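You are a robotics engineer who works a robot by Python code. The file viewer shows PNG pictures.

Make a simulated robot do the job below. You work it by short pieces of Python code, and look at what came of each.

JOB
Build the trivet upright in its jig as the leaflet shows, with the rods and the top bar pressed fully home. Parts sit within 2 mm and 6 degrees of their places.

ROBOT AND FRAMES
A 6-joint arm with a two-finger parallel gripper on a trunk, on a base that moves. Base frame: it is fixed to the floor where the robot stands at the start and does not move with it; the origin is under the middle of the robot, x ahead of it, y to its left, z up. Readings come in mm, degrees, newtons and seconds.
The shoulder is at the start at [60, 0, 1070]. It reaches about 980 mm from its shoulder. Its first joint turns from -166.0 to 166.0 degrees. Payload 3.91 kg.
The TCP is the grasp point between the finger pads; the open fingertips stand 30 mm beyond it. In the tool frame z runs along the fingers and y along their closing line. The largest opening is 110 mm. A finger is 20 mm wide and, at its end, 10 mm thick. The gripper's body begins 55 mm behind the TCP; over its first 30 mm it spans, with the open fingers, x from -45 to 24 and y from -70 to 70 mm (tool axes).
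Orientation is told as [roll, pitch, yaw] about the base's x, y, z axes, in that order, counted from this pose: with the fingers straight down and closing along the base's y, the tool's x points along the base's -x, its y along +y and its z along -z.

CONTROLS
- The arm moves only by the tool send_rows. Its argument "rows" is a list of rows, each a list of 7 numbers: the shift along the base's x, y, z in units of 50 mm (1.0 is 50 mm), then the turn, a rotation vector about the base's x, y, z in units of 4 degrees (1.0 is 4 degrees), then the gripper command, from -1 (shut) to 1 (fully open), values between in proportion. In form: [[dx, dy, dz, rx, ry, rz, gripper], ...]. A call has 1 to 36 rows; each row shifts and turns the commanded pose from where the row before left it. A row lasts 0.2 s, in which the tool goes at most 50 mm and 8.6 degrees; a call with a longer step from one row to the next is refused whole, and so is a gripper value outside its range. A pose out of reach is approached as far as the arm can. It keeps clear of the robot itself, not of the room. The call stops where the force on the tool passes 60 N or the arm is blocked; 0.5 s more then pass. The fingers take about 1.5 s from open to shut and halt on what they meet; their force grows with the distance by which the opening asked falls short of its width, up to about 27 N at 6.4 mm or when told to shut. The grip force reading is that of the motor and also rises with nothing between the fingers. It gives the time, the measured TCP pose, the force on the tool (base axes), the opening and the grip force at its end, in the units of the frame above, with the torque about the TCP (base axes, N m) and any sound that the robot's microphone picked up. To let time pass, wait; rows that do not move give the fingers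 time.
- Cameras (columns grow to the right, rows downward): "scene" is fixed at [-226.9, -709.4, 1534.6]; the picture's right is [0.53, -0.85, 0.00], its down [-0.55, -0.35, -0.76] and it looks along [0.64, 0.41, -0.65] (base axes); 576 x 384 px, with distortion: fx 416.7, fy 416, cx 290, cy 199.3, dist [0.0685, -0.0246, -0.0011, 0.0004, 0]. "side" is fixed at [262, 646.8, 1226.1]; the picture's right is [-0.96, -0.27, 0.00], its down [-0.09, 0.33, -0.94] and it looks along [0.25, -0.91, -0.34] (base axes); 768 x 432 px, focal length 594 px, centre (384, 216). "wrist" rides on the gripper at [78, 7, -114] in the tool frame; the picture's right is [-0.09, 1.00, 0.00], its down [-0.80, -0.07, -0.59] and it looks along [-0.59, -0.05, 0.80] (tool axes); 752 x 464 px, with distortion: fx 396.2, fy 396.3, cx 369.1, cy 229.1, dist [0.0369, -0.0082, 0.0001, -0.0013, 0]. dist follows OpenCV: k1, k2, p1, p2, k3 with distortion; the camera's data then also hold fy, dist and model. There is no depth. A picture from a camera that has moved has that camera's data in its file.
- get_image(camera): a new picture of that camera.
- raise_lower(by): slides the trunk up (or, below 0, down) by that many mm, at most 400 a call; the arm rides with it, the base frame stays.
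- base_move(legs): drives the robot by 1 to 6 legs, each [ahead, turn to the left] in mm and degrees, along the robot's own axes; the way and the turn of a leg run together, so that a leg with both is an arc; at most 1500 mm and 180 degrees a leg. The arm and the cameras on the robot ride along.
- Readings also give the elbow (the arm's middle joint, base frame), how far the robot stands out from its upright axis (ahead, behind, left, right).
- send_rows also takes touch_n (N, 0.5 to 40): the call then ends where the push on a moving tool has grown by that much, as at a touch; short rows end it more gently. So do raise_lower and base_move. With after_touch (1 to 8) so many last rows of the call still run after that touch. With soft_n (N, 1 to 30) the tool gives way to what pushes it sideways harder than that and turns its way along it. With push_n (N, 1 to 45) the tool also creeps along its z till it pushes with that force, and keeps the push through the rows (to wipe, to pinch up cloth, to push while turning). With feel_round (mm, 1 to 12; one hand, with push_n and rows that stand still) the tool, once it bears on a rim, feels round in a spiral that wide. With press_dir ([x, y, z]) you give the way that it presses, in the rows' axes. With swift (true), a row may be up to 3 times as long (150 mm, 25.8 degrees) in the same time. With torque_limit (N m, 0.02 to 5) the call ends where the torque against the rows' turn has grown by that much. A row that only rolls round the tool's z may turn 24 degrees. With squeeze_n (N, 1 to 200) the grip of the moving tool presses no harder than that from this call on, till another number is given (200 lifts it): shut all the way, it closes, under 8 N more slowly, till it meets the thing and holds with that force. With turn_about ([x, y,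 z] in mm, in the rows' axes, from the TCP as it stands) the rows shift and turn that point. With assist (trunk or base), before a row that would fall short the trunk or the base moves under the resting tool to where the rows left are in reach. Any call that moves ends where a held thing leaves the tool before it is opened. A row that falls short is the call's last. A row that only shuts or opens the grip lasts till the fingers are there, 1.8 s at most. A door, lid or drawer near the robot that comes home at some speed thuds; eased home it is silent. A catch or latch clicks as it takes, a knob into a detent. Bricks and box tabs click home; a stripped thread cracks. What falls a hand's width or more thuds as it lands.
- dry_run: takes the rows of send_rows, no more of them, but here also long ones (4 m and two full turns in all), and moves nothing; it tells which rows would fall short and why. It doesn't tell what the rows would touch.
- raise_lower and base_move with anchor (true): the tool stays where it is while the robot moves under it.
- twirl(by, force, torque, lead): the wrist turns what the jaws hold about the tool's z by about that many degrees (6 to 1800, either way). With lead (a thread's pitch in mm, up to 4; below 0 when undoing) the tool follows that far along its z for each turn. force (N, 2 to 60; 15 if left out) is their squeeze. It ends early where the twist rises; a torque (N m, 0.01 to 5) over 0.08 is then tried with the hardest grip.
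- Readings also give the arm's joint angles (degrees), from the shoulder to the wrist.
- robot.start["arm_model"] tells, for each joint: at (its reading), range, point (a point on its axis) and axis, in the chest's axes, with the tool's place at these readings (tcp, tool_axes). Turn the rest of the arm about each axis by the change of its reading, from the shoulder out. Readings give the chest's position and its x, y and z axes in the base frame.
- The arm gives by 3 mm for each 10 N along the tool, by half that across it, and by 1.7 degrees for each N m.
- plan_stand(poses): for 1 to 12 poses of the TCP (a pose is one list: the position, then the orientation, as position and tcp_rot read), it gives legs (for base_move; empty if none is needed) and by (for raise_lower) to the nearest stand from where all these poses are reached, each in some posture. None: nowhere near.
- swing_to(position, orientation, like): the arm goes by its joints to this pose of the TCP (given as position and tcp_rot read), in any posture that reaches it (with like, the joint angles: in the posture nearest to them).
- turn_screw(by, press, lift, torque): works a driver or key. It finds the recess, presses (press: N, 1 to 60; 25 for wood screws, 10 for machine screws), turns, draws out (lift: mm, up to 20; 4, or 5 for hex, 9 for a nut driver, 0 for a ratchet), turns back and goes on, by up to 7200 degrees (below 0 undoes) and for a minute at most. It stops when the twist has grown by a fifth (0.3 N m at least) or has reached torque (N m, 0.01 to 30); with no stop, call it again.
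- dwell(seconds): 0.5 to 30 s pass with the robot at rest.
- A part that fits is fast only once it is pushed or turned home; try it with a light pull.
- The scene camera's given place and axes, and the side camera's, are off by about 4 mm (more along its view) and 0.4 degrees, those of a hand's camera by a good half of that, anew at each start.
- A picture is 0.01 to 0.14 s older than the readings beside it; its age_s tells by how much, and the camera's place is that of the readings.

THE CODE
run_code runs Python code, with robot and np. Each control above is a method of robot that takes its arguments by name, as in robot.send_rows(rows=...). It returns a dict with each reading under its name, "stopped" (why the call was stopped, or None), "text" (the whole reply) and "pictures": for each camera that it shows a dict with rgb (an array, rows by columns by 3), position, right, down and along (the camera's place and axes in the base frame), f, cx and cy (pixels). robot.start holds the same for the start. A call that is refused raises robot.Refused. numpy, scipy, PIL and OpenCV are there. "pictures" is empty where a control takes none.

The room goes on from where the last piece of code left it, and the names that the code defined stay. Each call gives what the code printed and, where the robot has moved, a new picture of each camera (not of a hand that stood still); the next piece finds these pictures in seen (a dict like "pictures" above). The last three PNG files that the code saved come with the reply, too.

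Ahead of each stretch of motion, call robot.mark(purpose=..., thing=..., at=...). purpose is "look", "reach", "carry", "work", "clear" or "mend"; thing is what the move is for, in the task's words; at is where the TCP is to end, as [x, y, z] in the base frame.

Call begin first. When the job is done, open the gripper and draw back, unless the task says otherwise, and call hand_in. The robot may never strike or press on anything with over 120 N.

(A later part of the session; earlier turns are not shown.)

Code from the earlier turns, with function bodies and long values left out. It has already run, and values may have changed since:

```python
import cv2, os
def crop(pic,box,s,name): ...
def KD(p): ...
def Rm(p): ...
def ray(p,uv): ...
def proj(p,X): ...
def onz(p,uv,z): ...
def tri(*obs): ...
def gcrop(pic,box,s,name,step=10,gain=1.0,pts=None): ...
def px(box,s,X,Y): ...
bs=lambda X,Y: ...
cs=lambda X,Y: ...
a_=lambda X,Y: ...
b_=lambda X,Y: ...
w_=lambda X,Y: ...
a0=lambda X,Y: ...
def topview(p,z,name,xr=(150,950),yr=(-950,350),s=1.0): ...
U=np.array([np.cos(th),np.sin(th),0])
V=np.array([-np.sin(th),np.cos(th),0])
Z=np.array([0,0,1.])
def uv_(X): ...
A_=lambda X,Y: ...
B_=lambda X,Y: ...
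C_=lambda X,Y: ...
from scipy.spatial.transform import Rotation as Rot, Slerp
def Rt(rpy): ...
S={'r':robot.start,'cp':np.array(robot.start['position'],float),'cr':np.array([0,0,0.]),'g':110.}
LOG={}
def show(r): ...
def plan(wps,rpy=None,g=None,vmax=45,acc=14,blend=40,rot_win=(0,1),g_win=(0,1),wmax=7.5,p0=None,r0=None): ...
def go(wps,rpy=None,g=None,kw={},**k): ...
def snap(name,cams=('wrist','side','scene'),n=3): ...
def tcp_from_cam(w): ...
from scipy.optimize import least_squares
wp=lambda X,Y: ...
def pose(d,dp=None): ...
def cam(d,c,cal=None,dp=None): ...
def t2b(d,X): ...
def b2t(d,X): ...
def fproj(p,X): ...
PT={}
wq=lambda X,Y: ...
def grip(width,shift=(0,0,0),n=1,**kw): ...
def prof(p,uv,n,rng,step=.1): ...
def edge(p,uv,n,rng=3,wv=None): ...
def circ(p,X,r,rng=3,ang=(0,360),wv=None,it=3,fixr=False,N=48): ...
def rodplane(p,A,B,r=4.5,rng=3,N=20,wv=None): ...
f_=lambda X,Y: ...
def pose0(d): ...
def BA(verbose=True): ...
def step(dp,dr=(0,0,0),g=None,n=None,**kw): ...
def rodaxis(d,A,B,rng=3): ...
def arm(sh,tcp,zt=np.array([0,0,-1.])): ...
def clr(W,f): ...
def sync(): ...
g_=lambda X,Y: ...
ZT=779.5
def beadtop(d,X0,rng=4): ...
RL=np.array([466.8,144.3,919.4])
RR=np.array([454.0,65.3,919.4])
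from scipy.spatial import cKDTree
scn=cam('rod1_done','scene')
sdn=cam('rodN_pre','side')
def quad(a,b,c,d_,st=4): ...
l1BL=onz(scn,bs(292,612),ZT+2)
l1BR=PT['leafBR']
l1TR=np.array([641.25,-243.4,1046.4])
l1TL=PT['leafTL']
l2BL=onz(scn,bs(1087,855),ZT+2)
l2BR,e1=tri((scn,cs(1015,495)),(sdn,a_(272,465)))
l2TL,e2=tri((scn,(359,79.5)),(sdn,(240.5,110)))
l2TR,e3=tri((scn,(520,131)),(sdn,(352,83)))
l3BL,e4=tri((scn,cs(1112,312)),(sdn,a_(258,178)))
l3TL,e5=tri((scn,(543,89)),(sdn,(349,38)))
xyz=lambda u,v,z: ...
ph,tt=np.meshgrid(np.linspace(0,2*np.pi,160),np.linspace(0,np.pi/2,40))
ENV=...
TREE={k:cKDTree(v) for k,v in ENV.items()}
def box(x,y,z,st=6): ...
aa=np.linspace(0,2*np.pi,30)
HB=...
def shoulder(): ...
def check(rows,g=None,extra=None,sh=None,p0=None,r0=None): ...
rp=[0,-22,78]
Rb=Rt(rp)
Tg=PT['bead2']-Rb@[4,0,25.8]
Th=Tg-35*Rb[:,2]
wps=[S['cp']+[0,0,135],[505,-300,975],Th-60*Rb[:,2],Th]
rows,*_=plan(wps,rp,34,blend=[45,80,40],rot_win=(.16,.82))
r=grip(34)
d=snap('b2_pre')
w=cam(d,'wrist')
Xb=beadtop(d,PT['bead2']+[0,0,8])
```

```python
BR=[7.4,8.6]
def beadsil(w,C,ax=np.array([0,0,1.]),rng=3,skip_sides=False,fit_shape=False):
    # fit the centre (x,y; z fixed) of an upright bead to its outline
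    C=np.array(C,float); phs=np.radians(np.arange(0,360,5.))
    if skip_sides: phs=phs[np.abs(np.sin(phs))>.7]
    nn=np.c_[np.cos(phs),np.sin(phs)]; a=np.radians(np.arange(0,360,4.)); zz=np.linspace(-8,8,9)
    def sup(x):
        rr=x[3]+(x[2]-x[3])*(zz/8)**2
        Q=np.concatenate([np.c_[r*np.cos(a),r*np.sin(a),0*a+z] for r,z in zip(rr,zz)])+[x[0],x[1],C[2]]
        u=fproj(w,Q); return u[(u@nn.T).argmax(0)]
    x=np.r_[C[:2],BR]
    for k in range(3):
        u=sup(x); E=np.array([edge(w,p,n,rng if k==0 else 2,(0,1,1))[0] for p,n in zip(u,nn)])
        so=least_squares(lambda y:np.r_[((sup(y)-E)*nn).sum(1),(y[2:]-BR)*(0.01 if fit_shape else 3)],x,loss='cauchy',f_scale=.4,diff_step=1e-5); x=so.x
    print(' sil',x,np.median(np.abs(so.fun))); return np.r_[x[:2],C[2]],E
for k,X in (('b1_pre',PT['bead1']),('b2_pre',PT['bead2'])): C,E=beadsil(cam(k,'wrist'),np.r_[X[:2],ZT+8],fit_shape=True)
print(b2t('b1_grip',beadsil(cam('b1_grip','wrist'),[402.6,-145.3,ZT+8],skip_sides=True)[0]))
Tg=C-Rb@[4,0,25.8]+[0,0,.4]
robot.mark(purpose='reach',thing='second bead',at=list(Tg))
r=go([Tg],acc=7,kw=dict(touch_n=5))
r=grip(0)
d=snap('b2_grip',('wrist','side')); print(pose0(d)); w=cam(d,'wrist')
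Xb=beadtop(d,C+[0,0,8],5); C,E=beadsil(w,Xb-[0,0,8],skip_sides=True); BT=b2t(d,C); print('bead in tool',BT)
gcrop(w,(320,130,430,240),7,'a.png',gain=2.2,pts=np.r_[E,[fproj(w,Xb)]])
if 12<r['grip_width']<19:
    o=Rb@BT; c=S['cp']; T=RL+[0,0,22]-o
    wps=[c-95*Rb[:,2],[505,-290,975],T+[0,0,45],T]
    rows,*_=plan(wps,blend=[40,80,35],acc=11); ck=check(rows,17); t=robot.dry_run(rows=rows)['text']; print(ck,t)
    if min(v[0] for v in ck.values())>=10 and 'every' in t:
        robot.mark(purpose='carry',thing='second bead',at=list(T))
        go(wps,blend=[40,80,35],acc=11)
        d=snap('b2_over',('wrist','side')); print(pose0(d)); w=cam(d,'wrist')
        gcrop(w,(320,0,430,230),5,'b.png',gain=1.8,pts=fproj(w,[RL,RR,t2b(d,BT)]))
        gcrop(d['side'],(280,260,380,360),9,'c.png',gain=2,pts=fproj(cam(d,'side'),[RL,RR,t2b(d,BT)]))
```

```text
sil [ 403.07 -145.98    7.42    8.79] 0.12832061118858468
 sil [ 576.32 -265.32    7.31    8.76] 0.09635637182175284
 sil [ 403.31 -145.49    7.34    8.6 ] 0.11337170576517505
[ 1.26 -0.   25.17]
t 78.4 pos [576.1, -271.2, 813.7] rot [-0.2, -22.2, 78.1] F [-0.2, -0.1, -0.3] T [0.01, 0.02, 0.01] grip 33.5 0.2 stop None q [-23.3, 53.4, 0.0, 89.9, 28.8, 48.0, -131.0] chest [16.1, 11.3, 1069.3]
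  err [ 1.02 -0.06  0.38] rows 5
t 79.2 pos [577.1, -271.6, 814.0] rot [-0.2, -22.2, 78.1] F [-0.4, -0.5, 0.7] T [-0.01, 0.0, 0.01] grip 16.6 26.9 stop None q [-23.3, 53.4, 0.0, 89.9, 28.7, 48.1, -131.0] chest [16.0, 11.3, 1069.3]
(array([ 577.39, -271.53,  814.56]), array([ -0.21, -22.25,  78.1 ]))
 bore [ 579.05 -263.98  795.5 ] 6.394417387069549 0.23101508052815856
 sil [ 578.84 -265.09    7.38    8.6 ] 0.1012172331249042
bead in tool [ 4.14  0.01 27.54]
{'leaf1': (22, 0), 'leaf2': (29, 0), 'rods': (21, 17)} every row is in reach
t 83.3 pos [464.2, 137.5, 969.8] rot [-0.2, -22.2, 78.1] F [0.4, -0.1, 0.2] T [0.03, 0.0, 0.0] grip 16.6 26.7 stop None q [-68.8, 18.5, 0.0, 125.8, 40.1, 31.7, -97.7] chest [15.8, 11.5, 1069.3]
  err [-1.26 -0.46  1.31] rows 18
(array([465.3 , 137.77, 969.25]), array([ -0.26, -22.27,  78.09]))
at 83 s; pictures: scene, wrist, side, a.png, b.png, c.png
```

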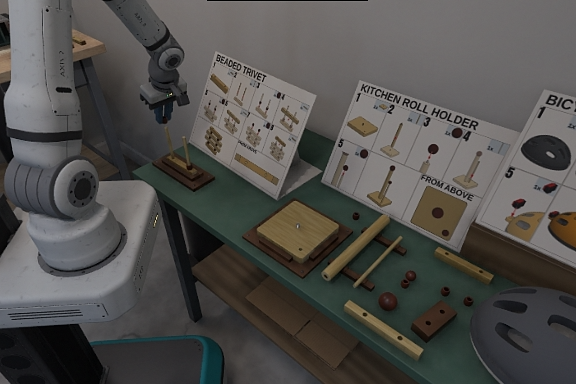

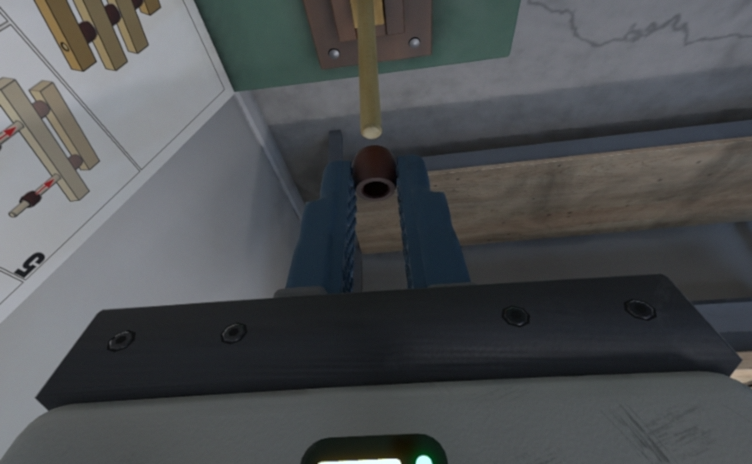

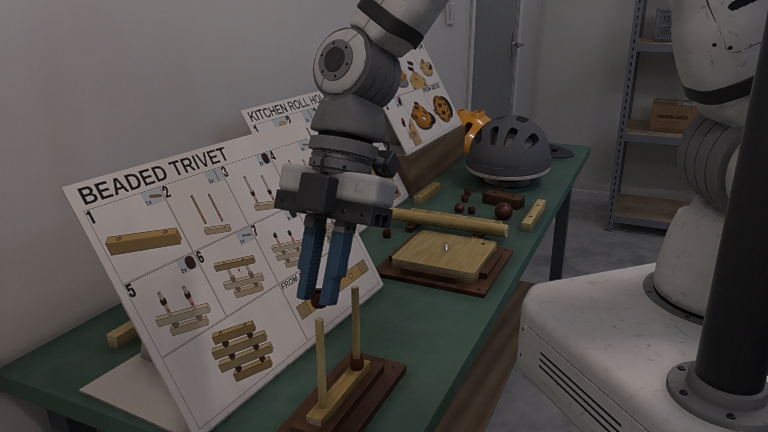

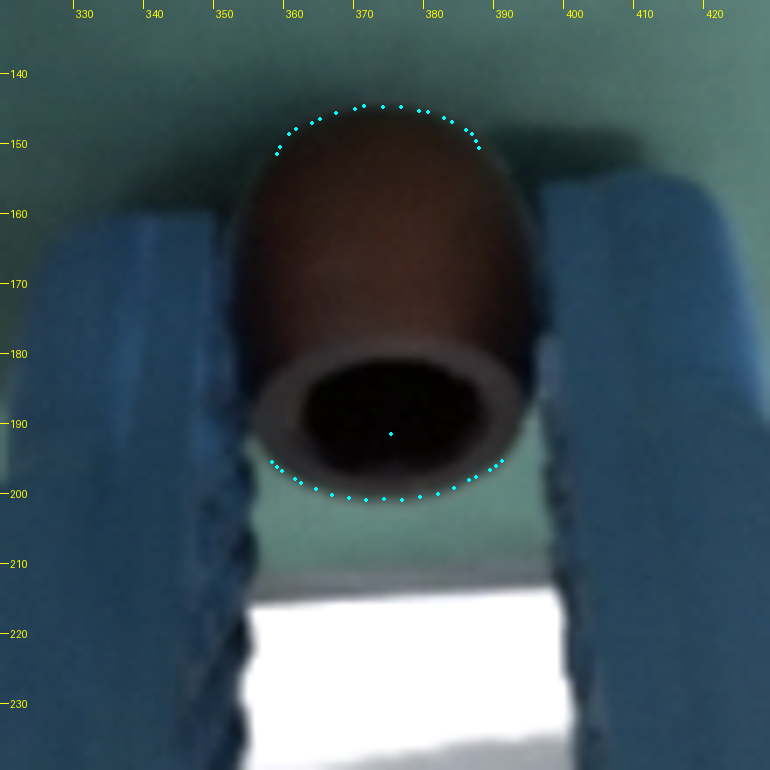

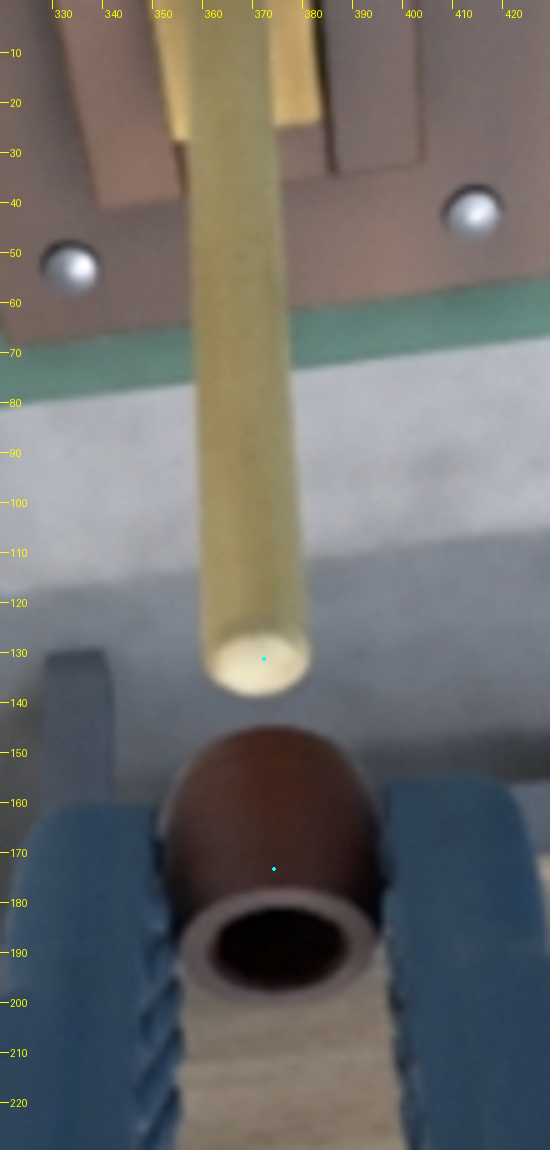

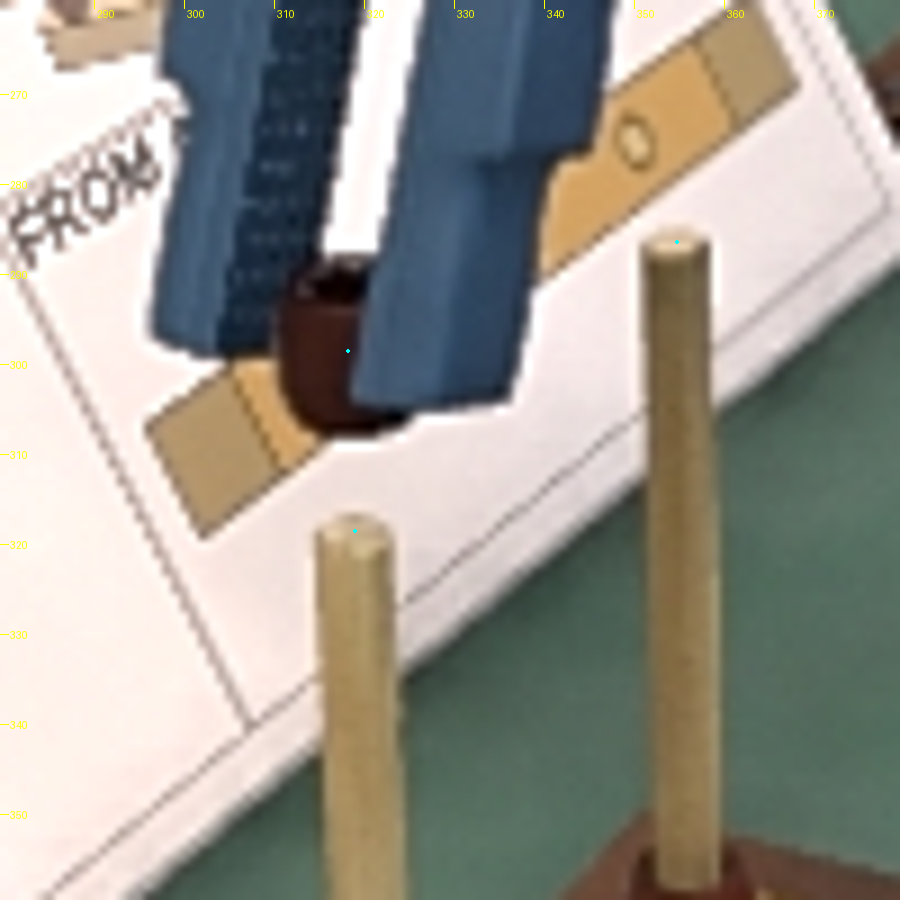

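```python
d=LOG['b2_over']; w=cam(d,'wrist'); s=cam(d,'side')
Xr,e=tri((w,px((320,0),5,258,664)),(s,px((280,260),9,355,531)))); Xc,e2=tri((w,fproj(w,t2b(d,BT))),(s,px((280,260),9,347,346))))
print(Xr,e,Xc,e2,t2b(d,BT),onz(w,px((320,0),5,258,664),919.4), 'arm err',pose0(d)[0]-S['cp'])
off=(Xr-Xc)[:2]; err=(pose0(d)[0]-S['cp'])[:2]; cor=off+0.6*err; print(off,cor)
robot.mark(purpose='carry',thing='second bead',at=[S['cp'][0],S['cp'][1],872])
r=step([cor[0],cor[1],-26],n=6,touch_n=4) if np.abs(cor).max()<.5 else None
if r is None:
    g=-1; rows=[[cor[0]/50,cor[1]/50,-4/50,0,0,0,g]]+[[0,0,-4.4/50,0,0,0,g]]*5
    r=robot.send_rows(rows=rows,touch_n=4); S['r']=r; S['cp']=S['cp']+[cor[0],cor[1],-26]; show(r)
d=snap('b2_on',('wrist','side'),n=1); gcrop(d['wrist'],(320,110,430,230),6,'a.png',gain=2); gcrop(d['side'],(280,260,380,360),7,'c.png',gain=2)
```

```text
Traceback (most recent call last):
  File "code38", line 3
    Xr,e=tri((w,px((320,0),5,258,664)),(s,px((280,260),9,355,531)))); Xc,e2=tri((w,fproj(w,t2b(d,BT))),(s,px((280,260),9,347,346))))
                                                                   ^
SyntaxError: unmatched ')'
at 83 s; pictures: none, as the robot has not moved
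```

```python
d=LOG['b2_over']; w=cam(d,'wrist'); s=cam(d,'side')
Xr,e=tri((w,px((320,0),5,258,664)),(s,px((280,260),9,355,531)))
Xc,e2=tri((w,fproj(w,t2b(d,BT))),(s,px((280,260),9,347,346)))
print(Xr,e,Xc,e2,t2b(d,BT),onz(w,px((320,0),5,258,664),919.4), 'arm err',pose0(d)[0]-S['cp'])
off=(Xr-Xc)[:2]; err=(pose0(d)[0]-S['cp'])[:2]; cor=off+0.6*err; print(off,cor)
def thread(cor,dz,n=6,touch=4,dyaw=0):
    rows=[[cor[0]/50,cor[1]/50,-dz/n/50,0,0,dyaw/4,-1]]+[[0,0,-dz/n/50,0,0,0,-1]]*(n-1)
    r=robot.send_rows(rows=rows,touch_n=touch); S['r']=r; S['cp']=S['cp']+[cor[0],cor[1],-dz]; S['cr']=S['cr']+[0,0,dyaw]
    if r['stopped']: S['cp'][2]=r['position'][2]
    show(r); return r
assert np.abs(cor).max()<3
robot.mark(purpose='carry',thing='second bead',at=[S['cp'][0],S['cp'][1],872])
r=thread(cor,26)
d=snap('b2_on',('wrist','side'),n=1); gcrop(d['wrist'],(320,110,430,230),6,'a.png',gain=2); gcrop(d['side'],(280,260,380,360),7,'c.png',gain=2)
```

```text
[467.06 144.39 919.53] [array([ 0.7, -0.5]), array([-0.3, -0.1])] [466.82 143.83 942.6 ] [array([-0.3,  0.3]), array([0.1, 0.1])] [466.77 144.21 942.2 ] [467.44 144.69 919.4 ] arm err [-0.16 -0.19  0.77]
[0.24 0.55] [0.14 0.44]
t 84.8 pos [465.3, 138.6, 954.5] rot [-0.2, -22.2, 78.1] F [1.0, -0.8, 1.0] T [0.0, 0.02, -0.03] grip 16.3 26.8 stop stopped in row 5: the force on the tool changed by as much as was asked; the commanded pose now lies on the row's line, as far along as the tool got q [-68.8, 20.3, 0.0, 126.3, 42.5, 30.1, -100.6] chest [15.8, 11.4, 1069.2]
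at 85 s; pictures: scene, wrist, side, a.png, c.png
```

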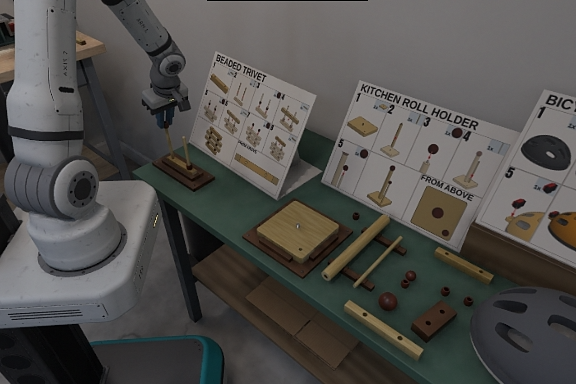

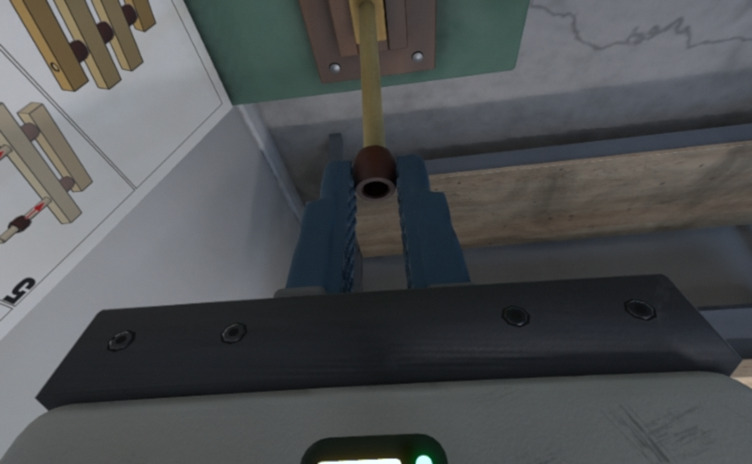

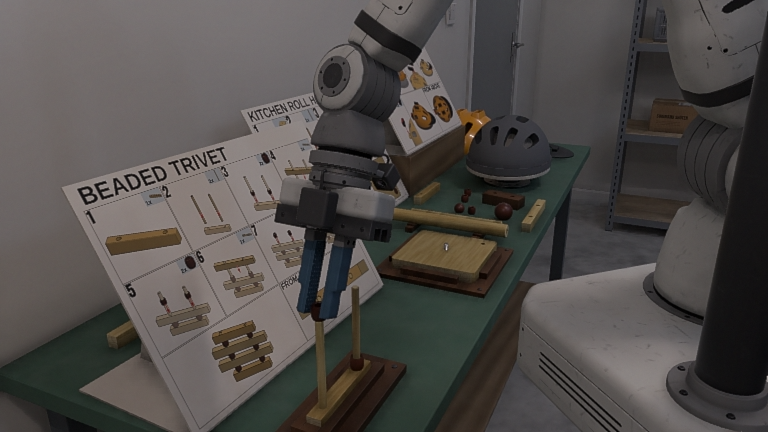

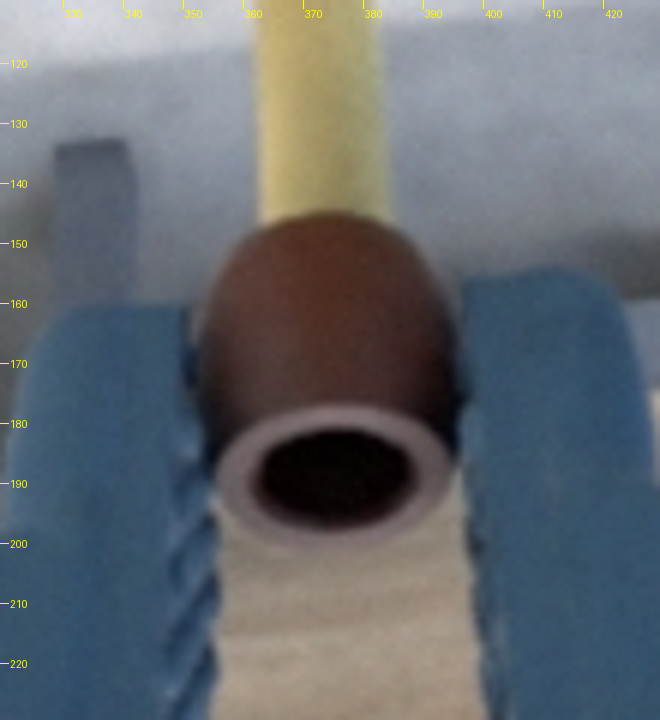

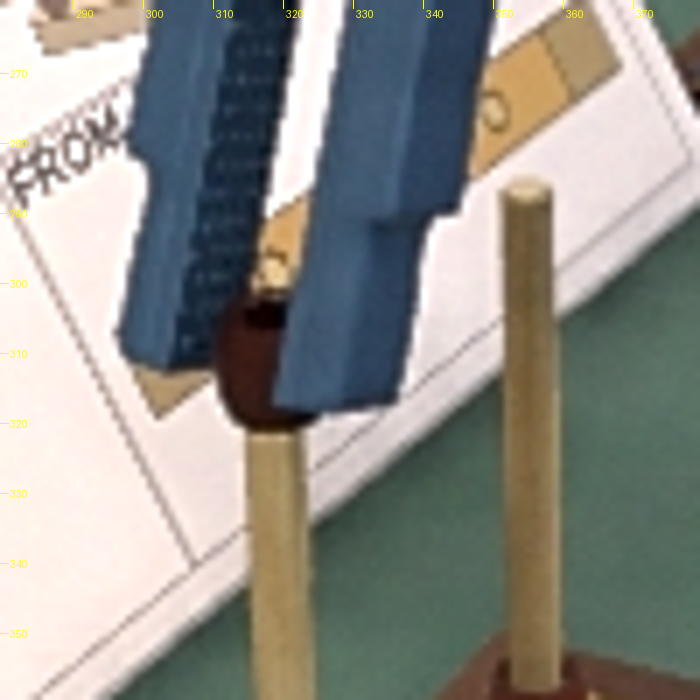

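```python
d=snap('b2_on',('wrist','side'),n=6); d0=LOG['b2_over']
print(pose0(d0),pose0(d))
n1=np.cross(l1BR-l1BL,l1TL-l1BL); n1/=np.linalg.norm(n1)
def onplane(p,uv,P0,n):
    o,dd=ray(p,uv); return o+dd*((P0-o)@n)/(dd@n)
def gray(p): return cv2.cvtColor(p['rgbf'],cv2.COLOR_RGB2GRAY)
def patch(p,X,n,half,res=.4):
    a=np.cross(n,V); a/=np.linalg.norm(a); b=np.cross(n,a); t=np.arange(-half,half+1e-6,res); A,B=np.meshgrid(t,t)
    u=fproj(p,X+A.reshape(-1,1)*a+B.reshape(-1,1)*b).reshape(len(t),len(t),2).astype(np.float32)
    return cv2.remap(gray(p),u[...,0],u[...,1],cv2.INTER_CUBIC),a,b
def track(p0,p1,X,n,half=7,srch=3,res=.25):
    T,a,b=patch(p0,X,n,half,res); I,_,_=patch(p1,X,n,half+srch,res)
    m=cv2.matchTemplate(I,T,cv2.TM_CCOEFF_NORMED); i,j=np.unravel_index(m.argmax(),m.shape)
    if min(i,j)<1 or max(i,j)>len(m)-2: return None,0
    g=np.array([m[i,j+1]-m[i,j-1],m[i+1,j]-m[i-1,j]])/2; hxy=(m[i+1,j+1]+m[i-1,j-1]-m[i+1,j-1]-m[i-1,j+1])/4
    Hh=np.array([[m[i,j+1]+m[i,j-1]-2*m[i,j],hxy],[hxy,m[i+1,j]+m[i-1,j]-2*m[i,j]]]); q=np.array([j,i])-np.linalg.solve(Hh,g)
    q=q*res-srch; return fproj(p1,X+q[0]*a+q[1]*b),m[i,j]
def pnp(d,Xs,us,sg=.2):
    so=least_squares(lambda x:np.r_[((fproj(cam(d,'wrist',dp=x),Xs)-us)/sg).ravel(),x/[1,1,1,.1,.1,.1]],np.zeros(6),loss='soft_l1')
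    print(' pnp',so.x,'sd',np.sqrt(np.diag(np.linalg.inv(so.jac.T@so.jac))),'res',np.median(np.abs(so.fun))*sg,len(Xs)); d['dp']=so.x
w0=cam(d0,'wrist'); w1=cam(d,'wrist')
mask=np.zeros((464,752),np.uint8); cv2.fillPoly(mask,[np.array([[45,15],[170,15],[225,90],[50,245]])],255)
F=cv2.goodFeaturesToTrack(gray(w0),25,.05,14,mask=mask)[:,0]
Xs=[];us=[]
for X,n in [(onplane(w0,f,l1BL,n1),n1) for f in F]+[(onz(w0,f,z),Z) for f,z in [((334,53),791.5),((414,42),791.5),((321,68),790),((431,55),790)]]:
    u,sc_=track(w0,w1,X,n)
    if sc_>.85: Xs.append(X); us.append(u)
pnp(d,np.array(Xs),np.array(us))
print('travel',t2b(d,BT)-t2b(d0,BT))
w1=cam(d,'wrist')
for zr in (919,919.5,920):
    Xr=onz(w0,px((320,0),5,258,664),zr); C,E=beadsil(w1,[467,144.5,zr+8],skip_sides=True); print(zr,Xr,C,uv_(Xr-C)[:2],b2t(d,C))
print(rodplane(w1,np.r_[C[:2],870],np.r_[C[:2],908])[:4]); print(rodplane(w0,np.r_[C[:2],870],np.r_[C[:2],908])[:4])
s=cam(d,'side'); print(rodplane(s,np.r_[C[:2],850],np.r_[C[:2],908])[:4])
gcrop(w0,(345,110,400,160),14,'a.png',gain=1.5,pts=fproj(w0,np.r_[Xr+3.6*np.c_[np.cos(aa),np.sin(aa),0*aa],Xr+4.55*np.c_[np.cos(aa),np.sin(aa),0*aa]-[0,0,1]]))
gcrop(s,(300,295,340,335),20,'b.png',gain=2,pts=fproj(s,np.r_[C+7.4*np.c_[np.cos(aa),np.sin(aa),0*aa]-[0,0,8],C+8.7*np.c_[np.cos(aa),np.sin(aa),0*aa]]))
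```

```text
(array([465.3 , 137.77, 969.25]), array([ -0.26, -22.27,  78.09])) (array([465.71, 138.24, 954.12]), array([ -0.2 , -22.24,  78.07]))
 pnp [ 0.31 -0.71  0.    0.01  0.02 -0.07] sd [0.17 0.24 0.13 0.07 0.06 0.06] res 0.035820881437587104 21
travel [  0.69  -0.25 -15.14]
 sil [467.13 142.94   6.33   8.6 ] 0.20276069435257968
919 [467.54 145.08 919.  ] [467.13 142.94 927.  ] [0.06 2.18] [ 5.15  0.13 27.19]
 sil [466.98 142.35   6.26   8.6 ] 0.19148271987858523
919.5 [467.42 144.6  919.5 ] [466.98 142.35 927.5 ] [0.07 2.29] [ 5.52  0.15 26.5 ]
 sil [467.18 142.94   7.24   8.6 ] 0.10512379373612797
920 [467.29 144.11 920.  ] [467.18 142.94 928.  ] [-0.08  1.17] [ 4.76  0.07 26.28]
(array([-0.97,  0.25,  0.  ]), array([0.21, 0.3 ]), np.float64(8.601285897503708), np.float64(0.038147663546432106))
(array([-0.97,  0.25,  0.  ]), array([-0.02,  0.03]), np.float64(8.774614446757013), np.float64(0.0365102570380285))
(array([ 0.92,  0.38, -0.  ]), array([0.18, 0.65]), np.float64(9.129233593489468), np.float64(0.07330679873162507))
at 85 s; pictures: a.png, b.png
```

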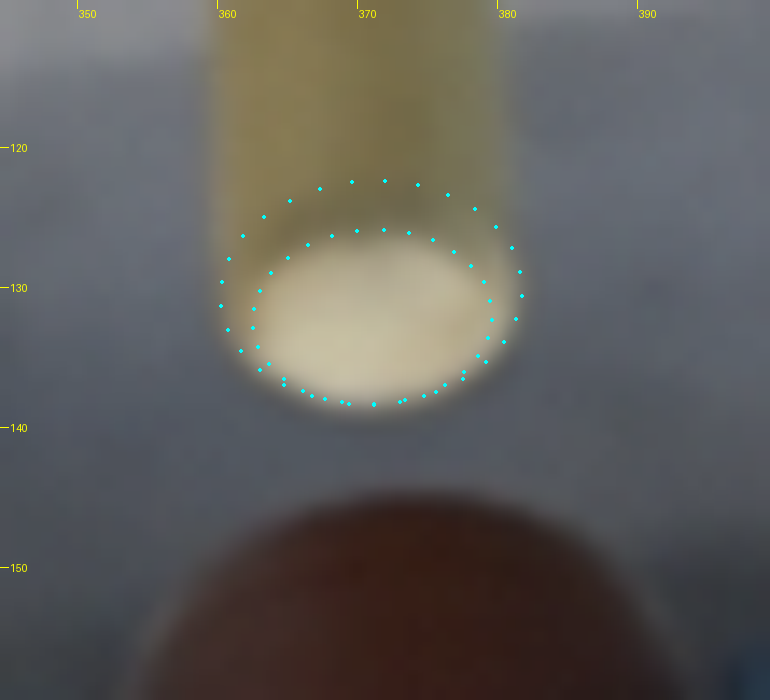

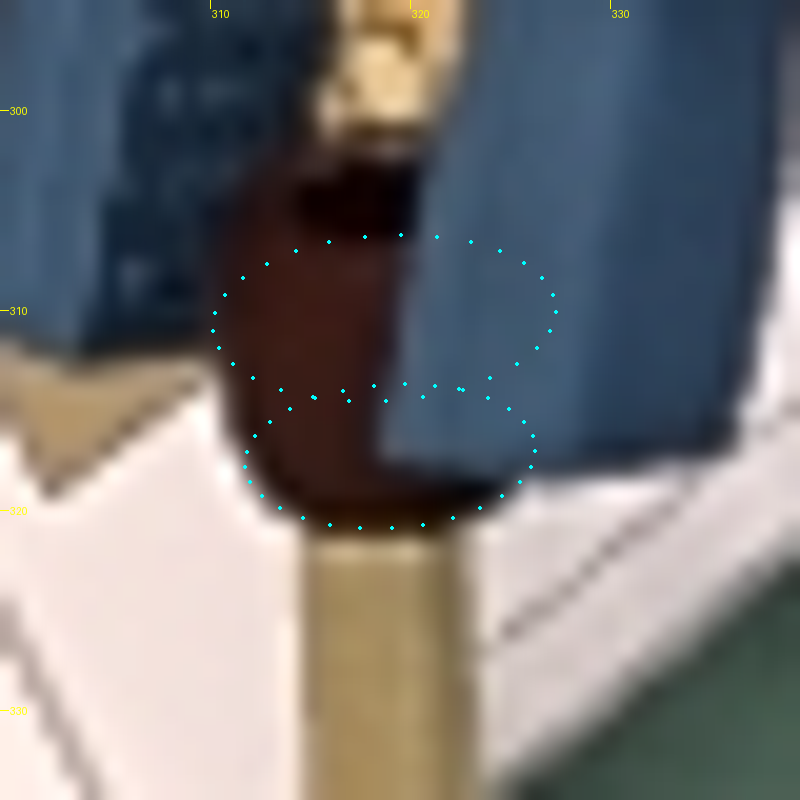

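```python
robot.mark(purpose='carry',thing='second bead',at=[465.5,139.3,875])
rows=[[0,1.1/50,1/50,0,0,0,-1]]+[[0,0,-1.5/50,0,0,0,-1]]*2+[[0,0,-3/50,0,0,0,-1]]*3
r=robot.send_rows(rows=rows,touch_n=4); S['r']=r; show(r); S['cp']=np.r_[S['cp'][:2]+[0,1.1],r['position'][2]]
d=snap('b2_on2',('wrist','side'),n=3); print(pose0(d)); gcrop(d['wrist'],(320,110,430,230),6,'a.png',gain=2); gcrop(d['side'],(280,260,380,360),7,'c.png',gain=2)
```

```text
t 86.4 pos [465.3, 139.7, 943.8] rot [-0.2, -22.2, 78.1] F [-0.5, -0.2, -0.1] T [0.04, -0.01, 0.03] grip 16.3 27.3 stop None q [-69.0, 21.7, 0.0, 126.4, 44.4, 28.9, -102.6] chest [15.9, 11.5, 1069.3]
(array([466.32, 139.21, 943.59]), array([ -0.23, -22.27,  78.16]))
at 86 s; pictures: scene, wrist, side, a.png, c.png
```

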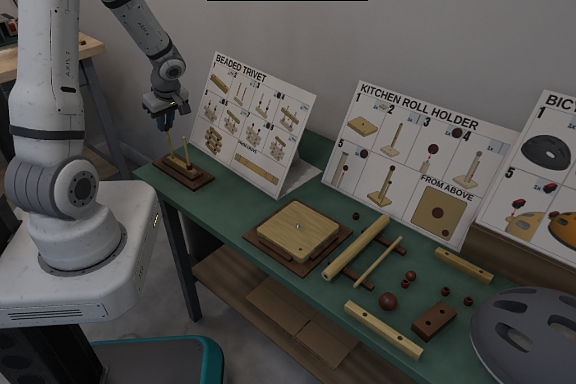

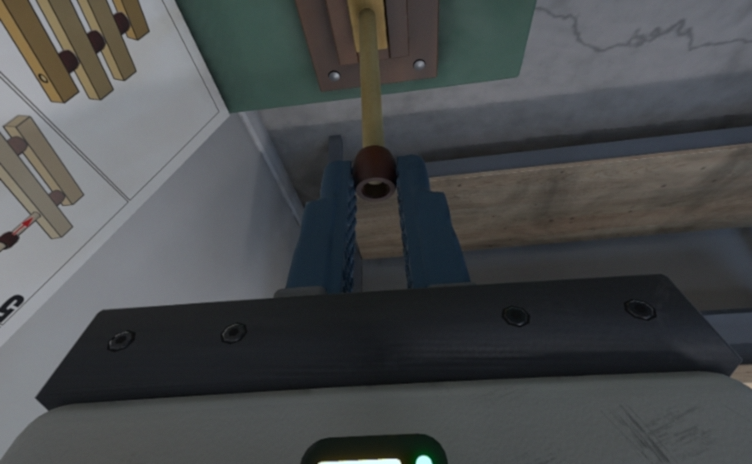

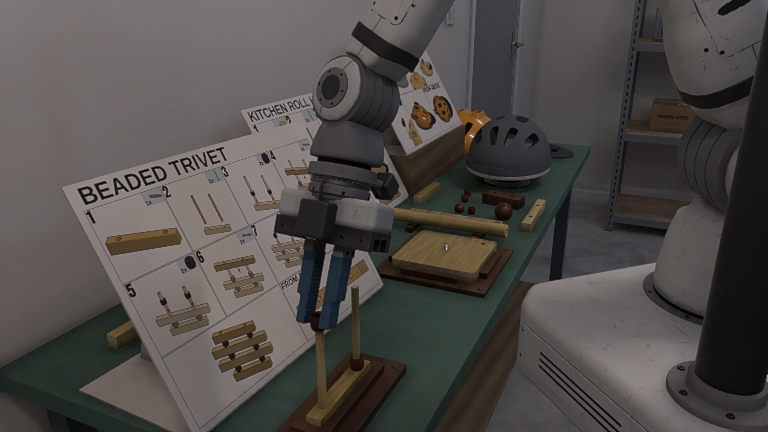

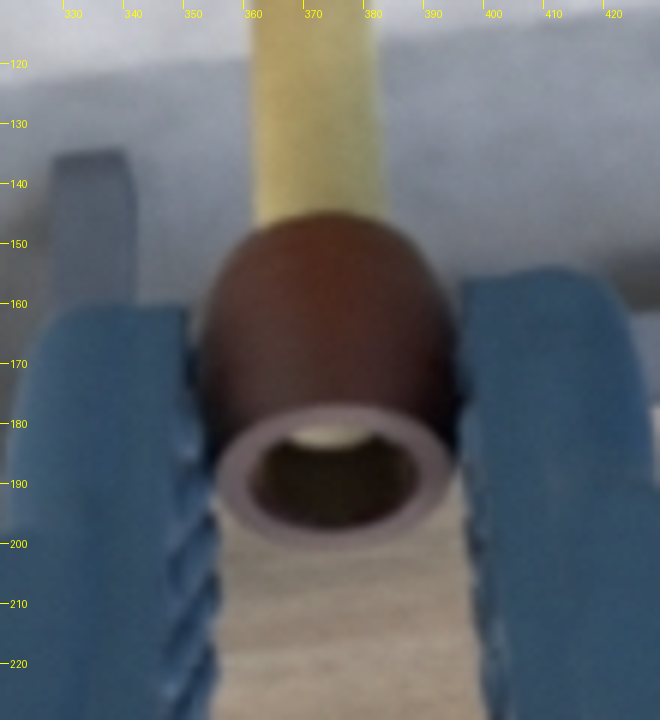

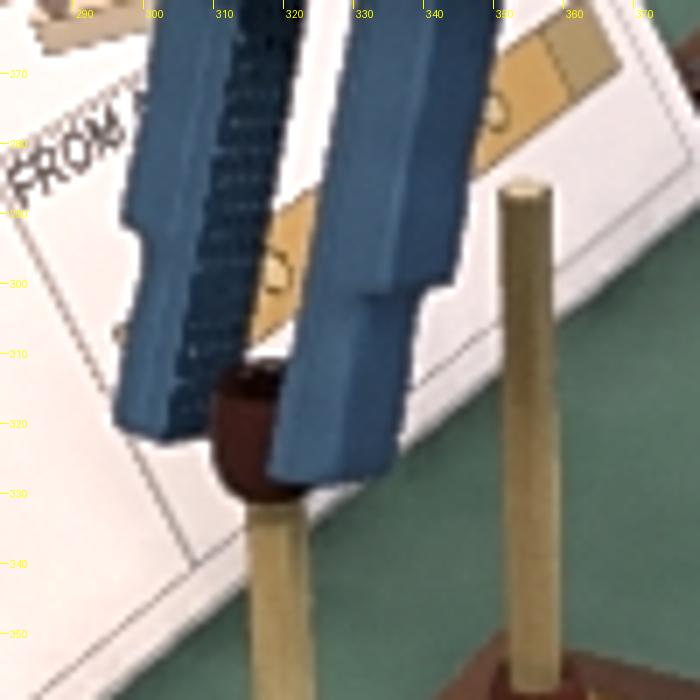

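```python
go([np.r_[S['cp'][:2]+[-.2,-.2],868]],acc=7,vmax=14)
robot.mark(purpose='clear',thing='second bead',at=list(S['cp']+[0,0,120]))
r=grip(38); sync()
Lc=(PT['long_h1']+PT['long_h2'])/2; dv=PT['long_h1']-PT['long_h2']; yw=np.degrees(np.arctan2(dv[1],dv[0])); print(Lc,yw)
wps=[S['cp']+[0,0,135],[430,-250,1000],[Lc[0],Lc[1],950],[Lc[0],Lc[1],858]]
k=dict(blend=[45,120,60],rot_win=(.2,.7))
rows,*_=plan(wps,[0,0,yw],**k); ck=check(rows); t=robot.dry_run(rows=rows)['text']; print(ck,t)
if 'every' in t:
    robot.mark(purpose='reach',thing='first long bar',at=[Lc[0],Lc[1],817])
    go(wps,[0,0,yw],**k)
    d=snap('L1_pre'); print(pose0(d)); w=cam(d,'wrist')
    hs=[circ(w,np.r_[PT[h][:2],ZT+20],5,4,wv=(1,1,1)) for h in ('long_h1','long_h2')]; print([h[:3] for h in hs])
    gcrop(w,(290,0,460,300),4,'a.png',gain=1.3,pts=np.r_[hs[0][3][::3],hs[1][3][::3]])
```

```text
t 88.3 pos [465.7, 138.8, 868.3] rot [-0.1, -22.2, 78.1] F [-0.3, 0.8, 0.0] T [-0.01, -0.02, -0.01] grip 16.3 27.1 stop None q [-68.9, 31.9, 0.0, 127.3, 63.1, 22.3, -123.4] chest [16.0, 11.5, 1069.3]
  err [ 0.3 -0.5  0.3] rows 8
t 89.1 pos [466.9, 140.4, 867.2] rot [-0.2, -22.2, 78.1] F [0.4, 0.0, 0.9] T [-0.03, 0.0, 0.01] grip 38.2 0.0 stop None q [-69.0, 32.0, 0.0, 127.1, 62.9, 22.3, -123.1] chest [15.9, 11.4, 1069.3]
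[ 268.98 -611.3   799.99] 80.71878842824519
{'leaf1': (93, 0), 'rods': (12, 0)} every row is in reach
t 94.6 pos [268.2, -613.6, 859.1] rot [0.0, 0.1, 80.7] F [-0.1, -0.7, -0.2] T [0.0, 0.02, 0.0] grip 38.2 0.2 stop None q [14.7, 49.3, 0.0, 86.2, 0.0, 44.4, -150.0] chest [15.9, 11.2, 1069.3]
  err [-0.78 -2.3   1.1 ] rows 25
(array([ 268.64, -612.98,  859.66]), array([-0.1 ,  0.05, 80.7 ]))
[(array([ 275.24, -571.94,  799.5 ]), np.float64(4.582553617919824), np.float64(0.028040890810559826)), (array([ 262.65, -650.64,  799.5 ]), np.float64(4.65565115108809), np.float64(0.019554603001323834))]
at 95 s; pictures: scene, wrist, side, a.png
```

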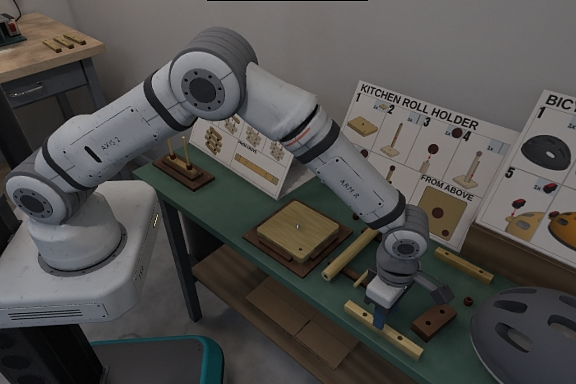

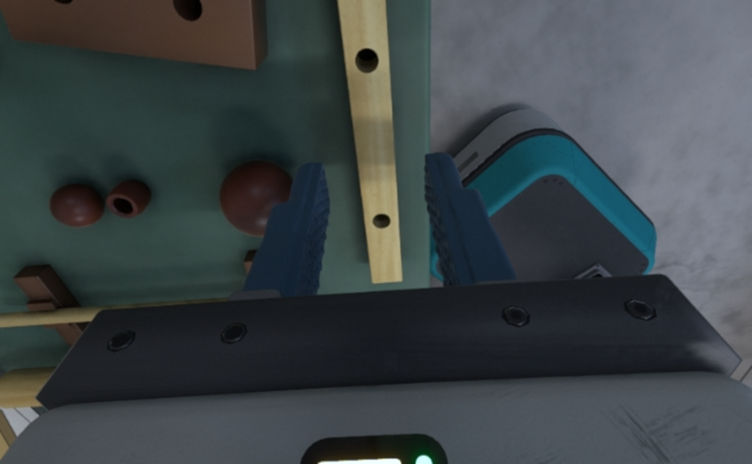

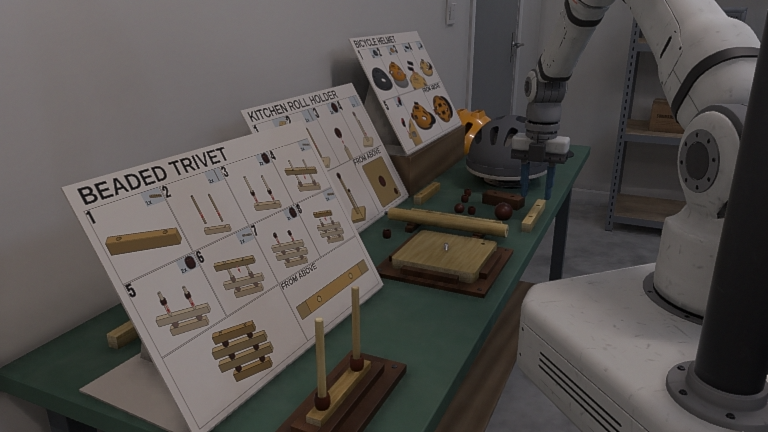

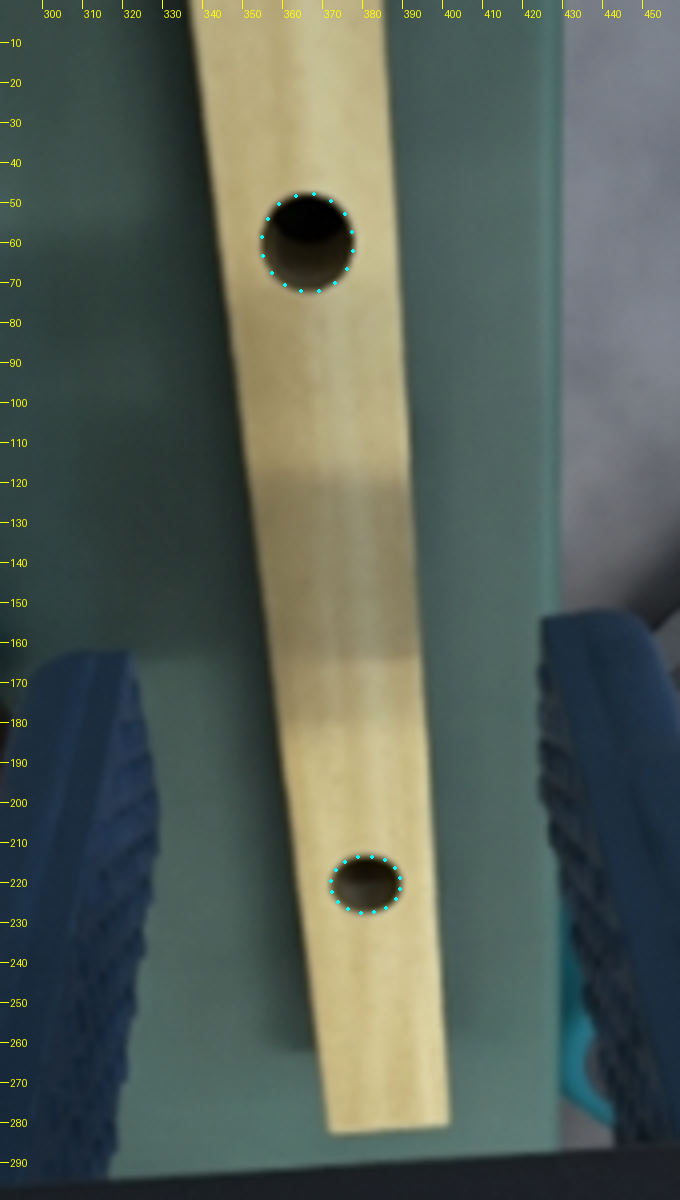

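```python
Lc=(hs[0][0]+hs[1][0])/2; dv=hs[0][0]-hs[1][0]; yw=np.degrees(np.arctan2(dv[1],dv[0])); print(Lc,yw,np.linalg.norm(dv))
go([[Lc[0],Lc[1],816.6]],[0,0,yw],acc=7)
r=grip(0)
d=snap('L1_grip',('wrist','side')); print(pose0(d)); w=cam(d,'wrist')
h2=[circ(w,h[0],4.65,5,wv=(1,1,1)) for h in hs]; print([h[:3] for h in h2]); HT=b2t(d,[h[0] for h in h2]); print(HT,np.linalg.norm(HT[0]-HT[1]))
gcrop(w,(290,0,460,320),4,'a.png',gain=1.3,pts=np.r_[h2[0][3][::3],h2[1][3][::3]])
```

```text
[ 268.95 -611.29  799.5 ] 80.90905894328087 79.7033934837497
t 96.1 pos [267.8, -612.0, 816.9] rot [0.0, 0.1, 80.7] F [-0.6, -0.3, 0.5] T [-0.01, 0.02, 0.02] grip 38.2 0.0 stop None q [14.6, 53.4, 0.0, 85.9, 0.0, 40.5, -149.9] chest [16.0, 11.2, 1069.3]
  err [-1.15 -0.71  0.3 ] rows 5
t 97.1 pos [269.4, -611.6, 817.7] rot [0.0, 0.1, 80.7] F [-0.8, -0.3, 0.8] T [0.04, -0.03, -0.03] grip 16.7 26.8 stop None q [14.6, 53.4, 0.0, 85.9, 0.0, 40.6, -149.9] chest [15.9, 11.2, 1069.3]
(array([ 269.25, -611.18,  817.59]), array([-0.03,  0.06, 80.66]))
[(array([ 275.74, -570.76,  799.5 ]), np.float64(4.63656303762133), np.float64(0.037606238469481745)), (array([ 263.06, -649.64,  799.5 ]), np.float64(4.714180311704594), np.float64(0.01913705606530014))]
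[[-40.95   0.16  18.05]
 [ 38.94  -0.13  18.13]] 79.88678822783453
at 97 s; pictures: scene, wrist, side, a.png
```

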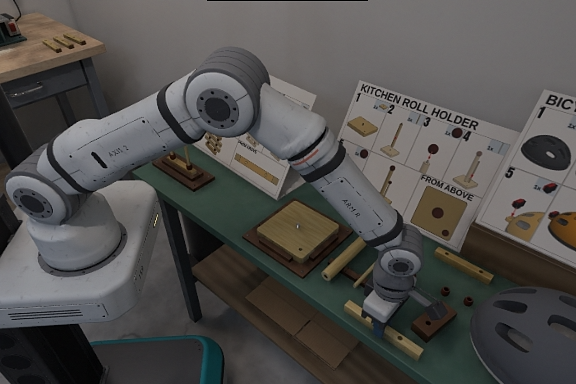

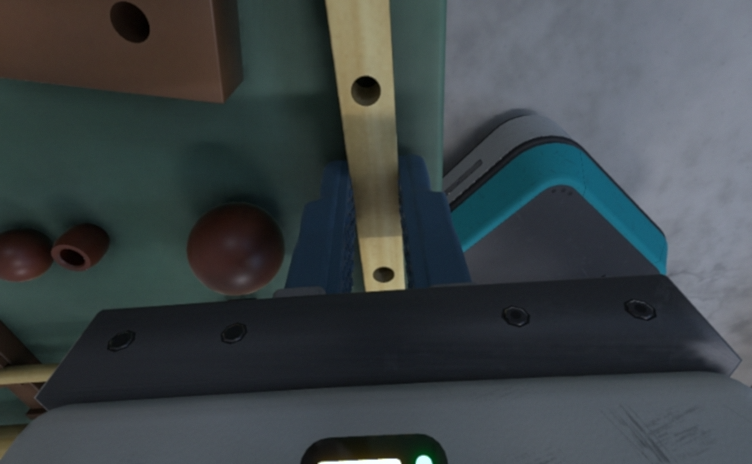

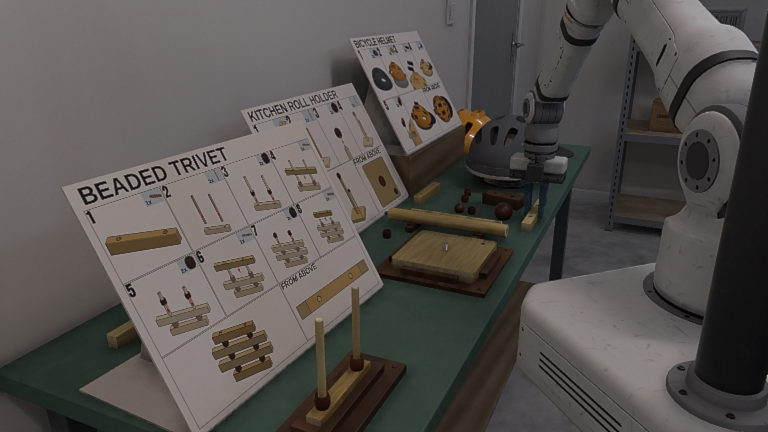

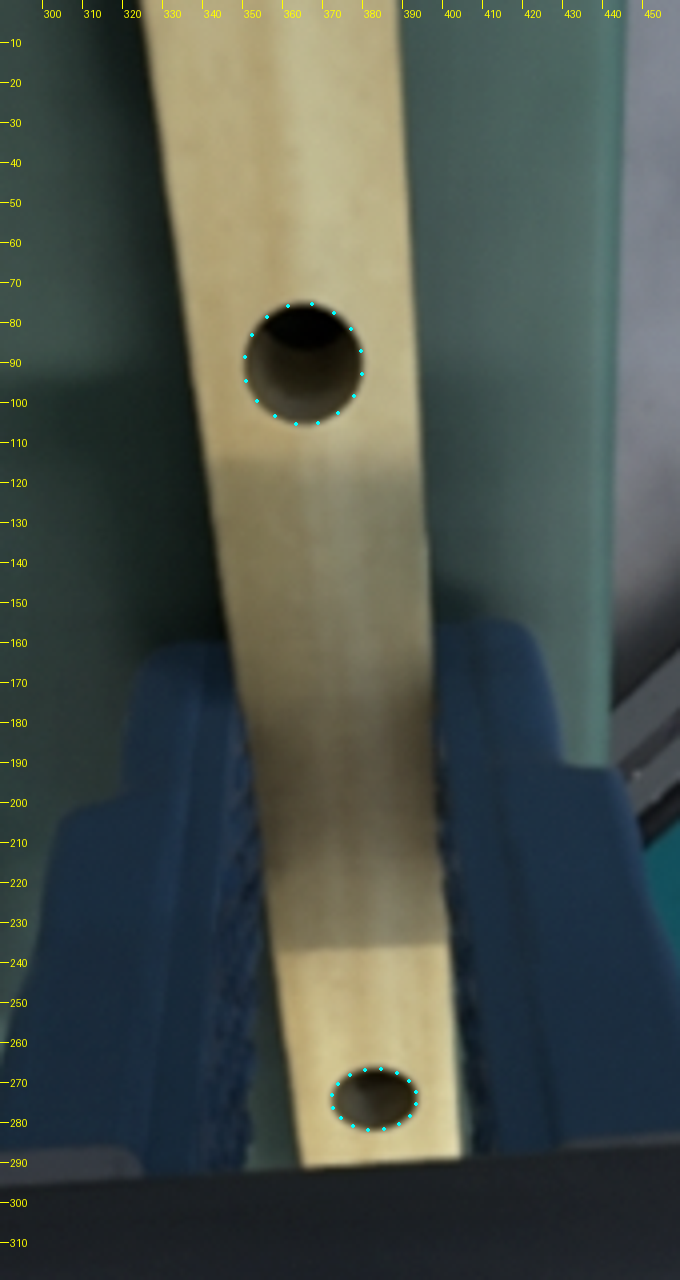

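```python
RC=(RL+RR)/2; T=np.r_[(RC-46*U-1*V)[:2],973]
wps=[S['cp']+[0,0,140],xyz(400,-250,975),T]; k=dict(blend=[80,100],acc=11)
rows,*_=plan(wps,[0,0,80.7],**k); ck=check(rows,17,box((-86,85),(-9,9),(18,38))); t=robot.dry_run(rows=rows)['text']; print(ck,t)
assert 'every' in t
robot.mark(purpose='carry',thing='first long bar',at=[RC[0],RC[1],962])
go(wps,[0,0,80.7],**k)
d=snap('L1_near',('wrist','side'),n=4); print(pose0(d)); w=cam(d,'wrist')
h2=[circ(w,t2b(d,h),4.65,3,wv=(1,1,1)) for h in HT]; print(b2t(d,[h[0] for h in h2]),[h[1:3] for h in h2])
gcrop(w,(170,0,460,300),4,'a.png',gain=1.4,pts=fproj(w,[RL,RR]+[PT[k] for k in ('screwNL','screwFL','screwNR','screwFR')]))
```

```text
{'helmet': (82, 2), 'rods': (34, 20)} every row is in reach
t 102.2 pos [414.3, 109.5, 974.0] rot [0.0, 0.1, 80.7] F [-0.3, -0.2, 0.5] T [0.02, 0.01, 0.01] grip 16.7 27.2 stop None q [-76.9, 14.3, 0.0, 127.9, -0.1, 37.7, -58.3] chest [15.9, 11.5, 1069.3]
  err [-0.54 -1.75  1.  ] rows 23
(array([414.92, 109.69, 973.83]), array([-0.02,  0.07, 80.64]))
[[-40.93   0.15  18.05]
 [ 39.    -0.09  18.13]] [(np.float64(4.625312791683171), np.float64(0.04098334312790364)), (np.float64(4.756422008044241), np.float64(0.013900603258747424))]
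at 102 s; pictures: scene, wrist, side, a.png
```

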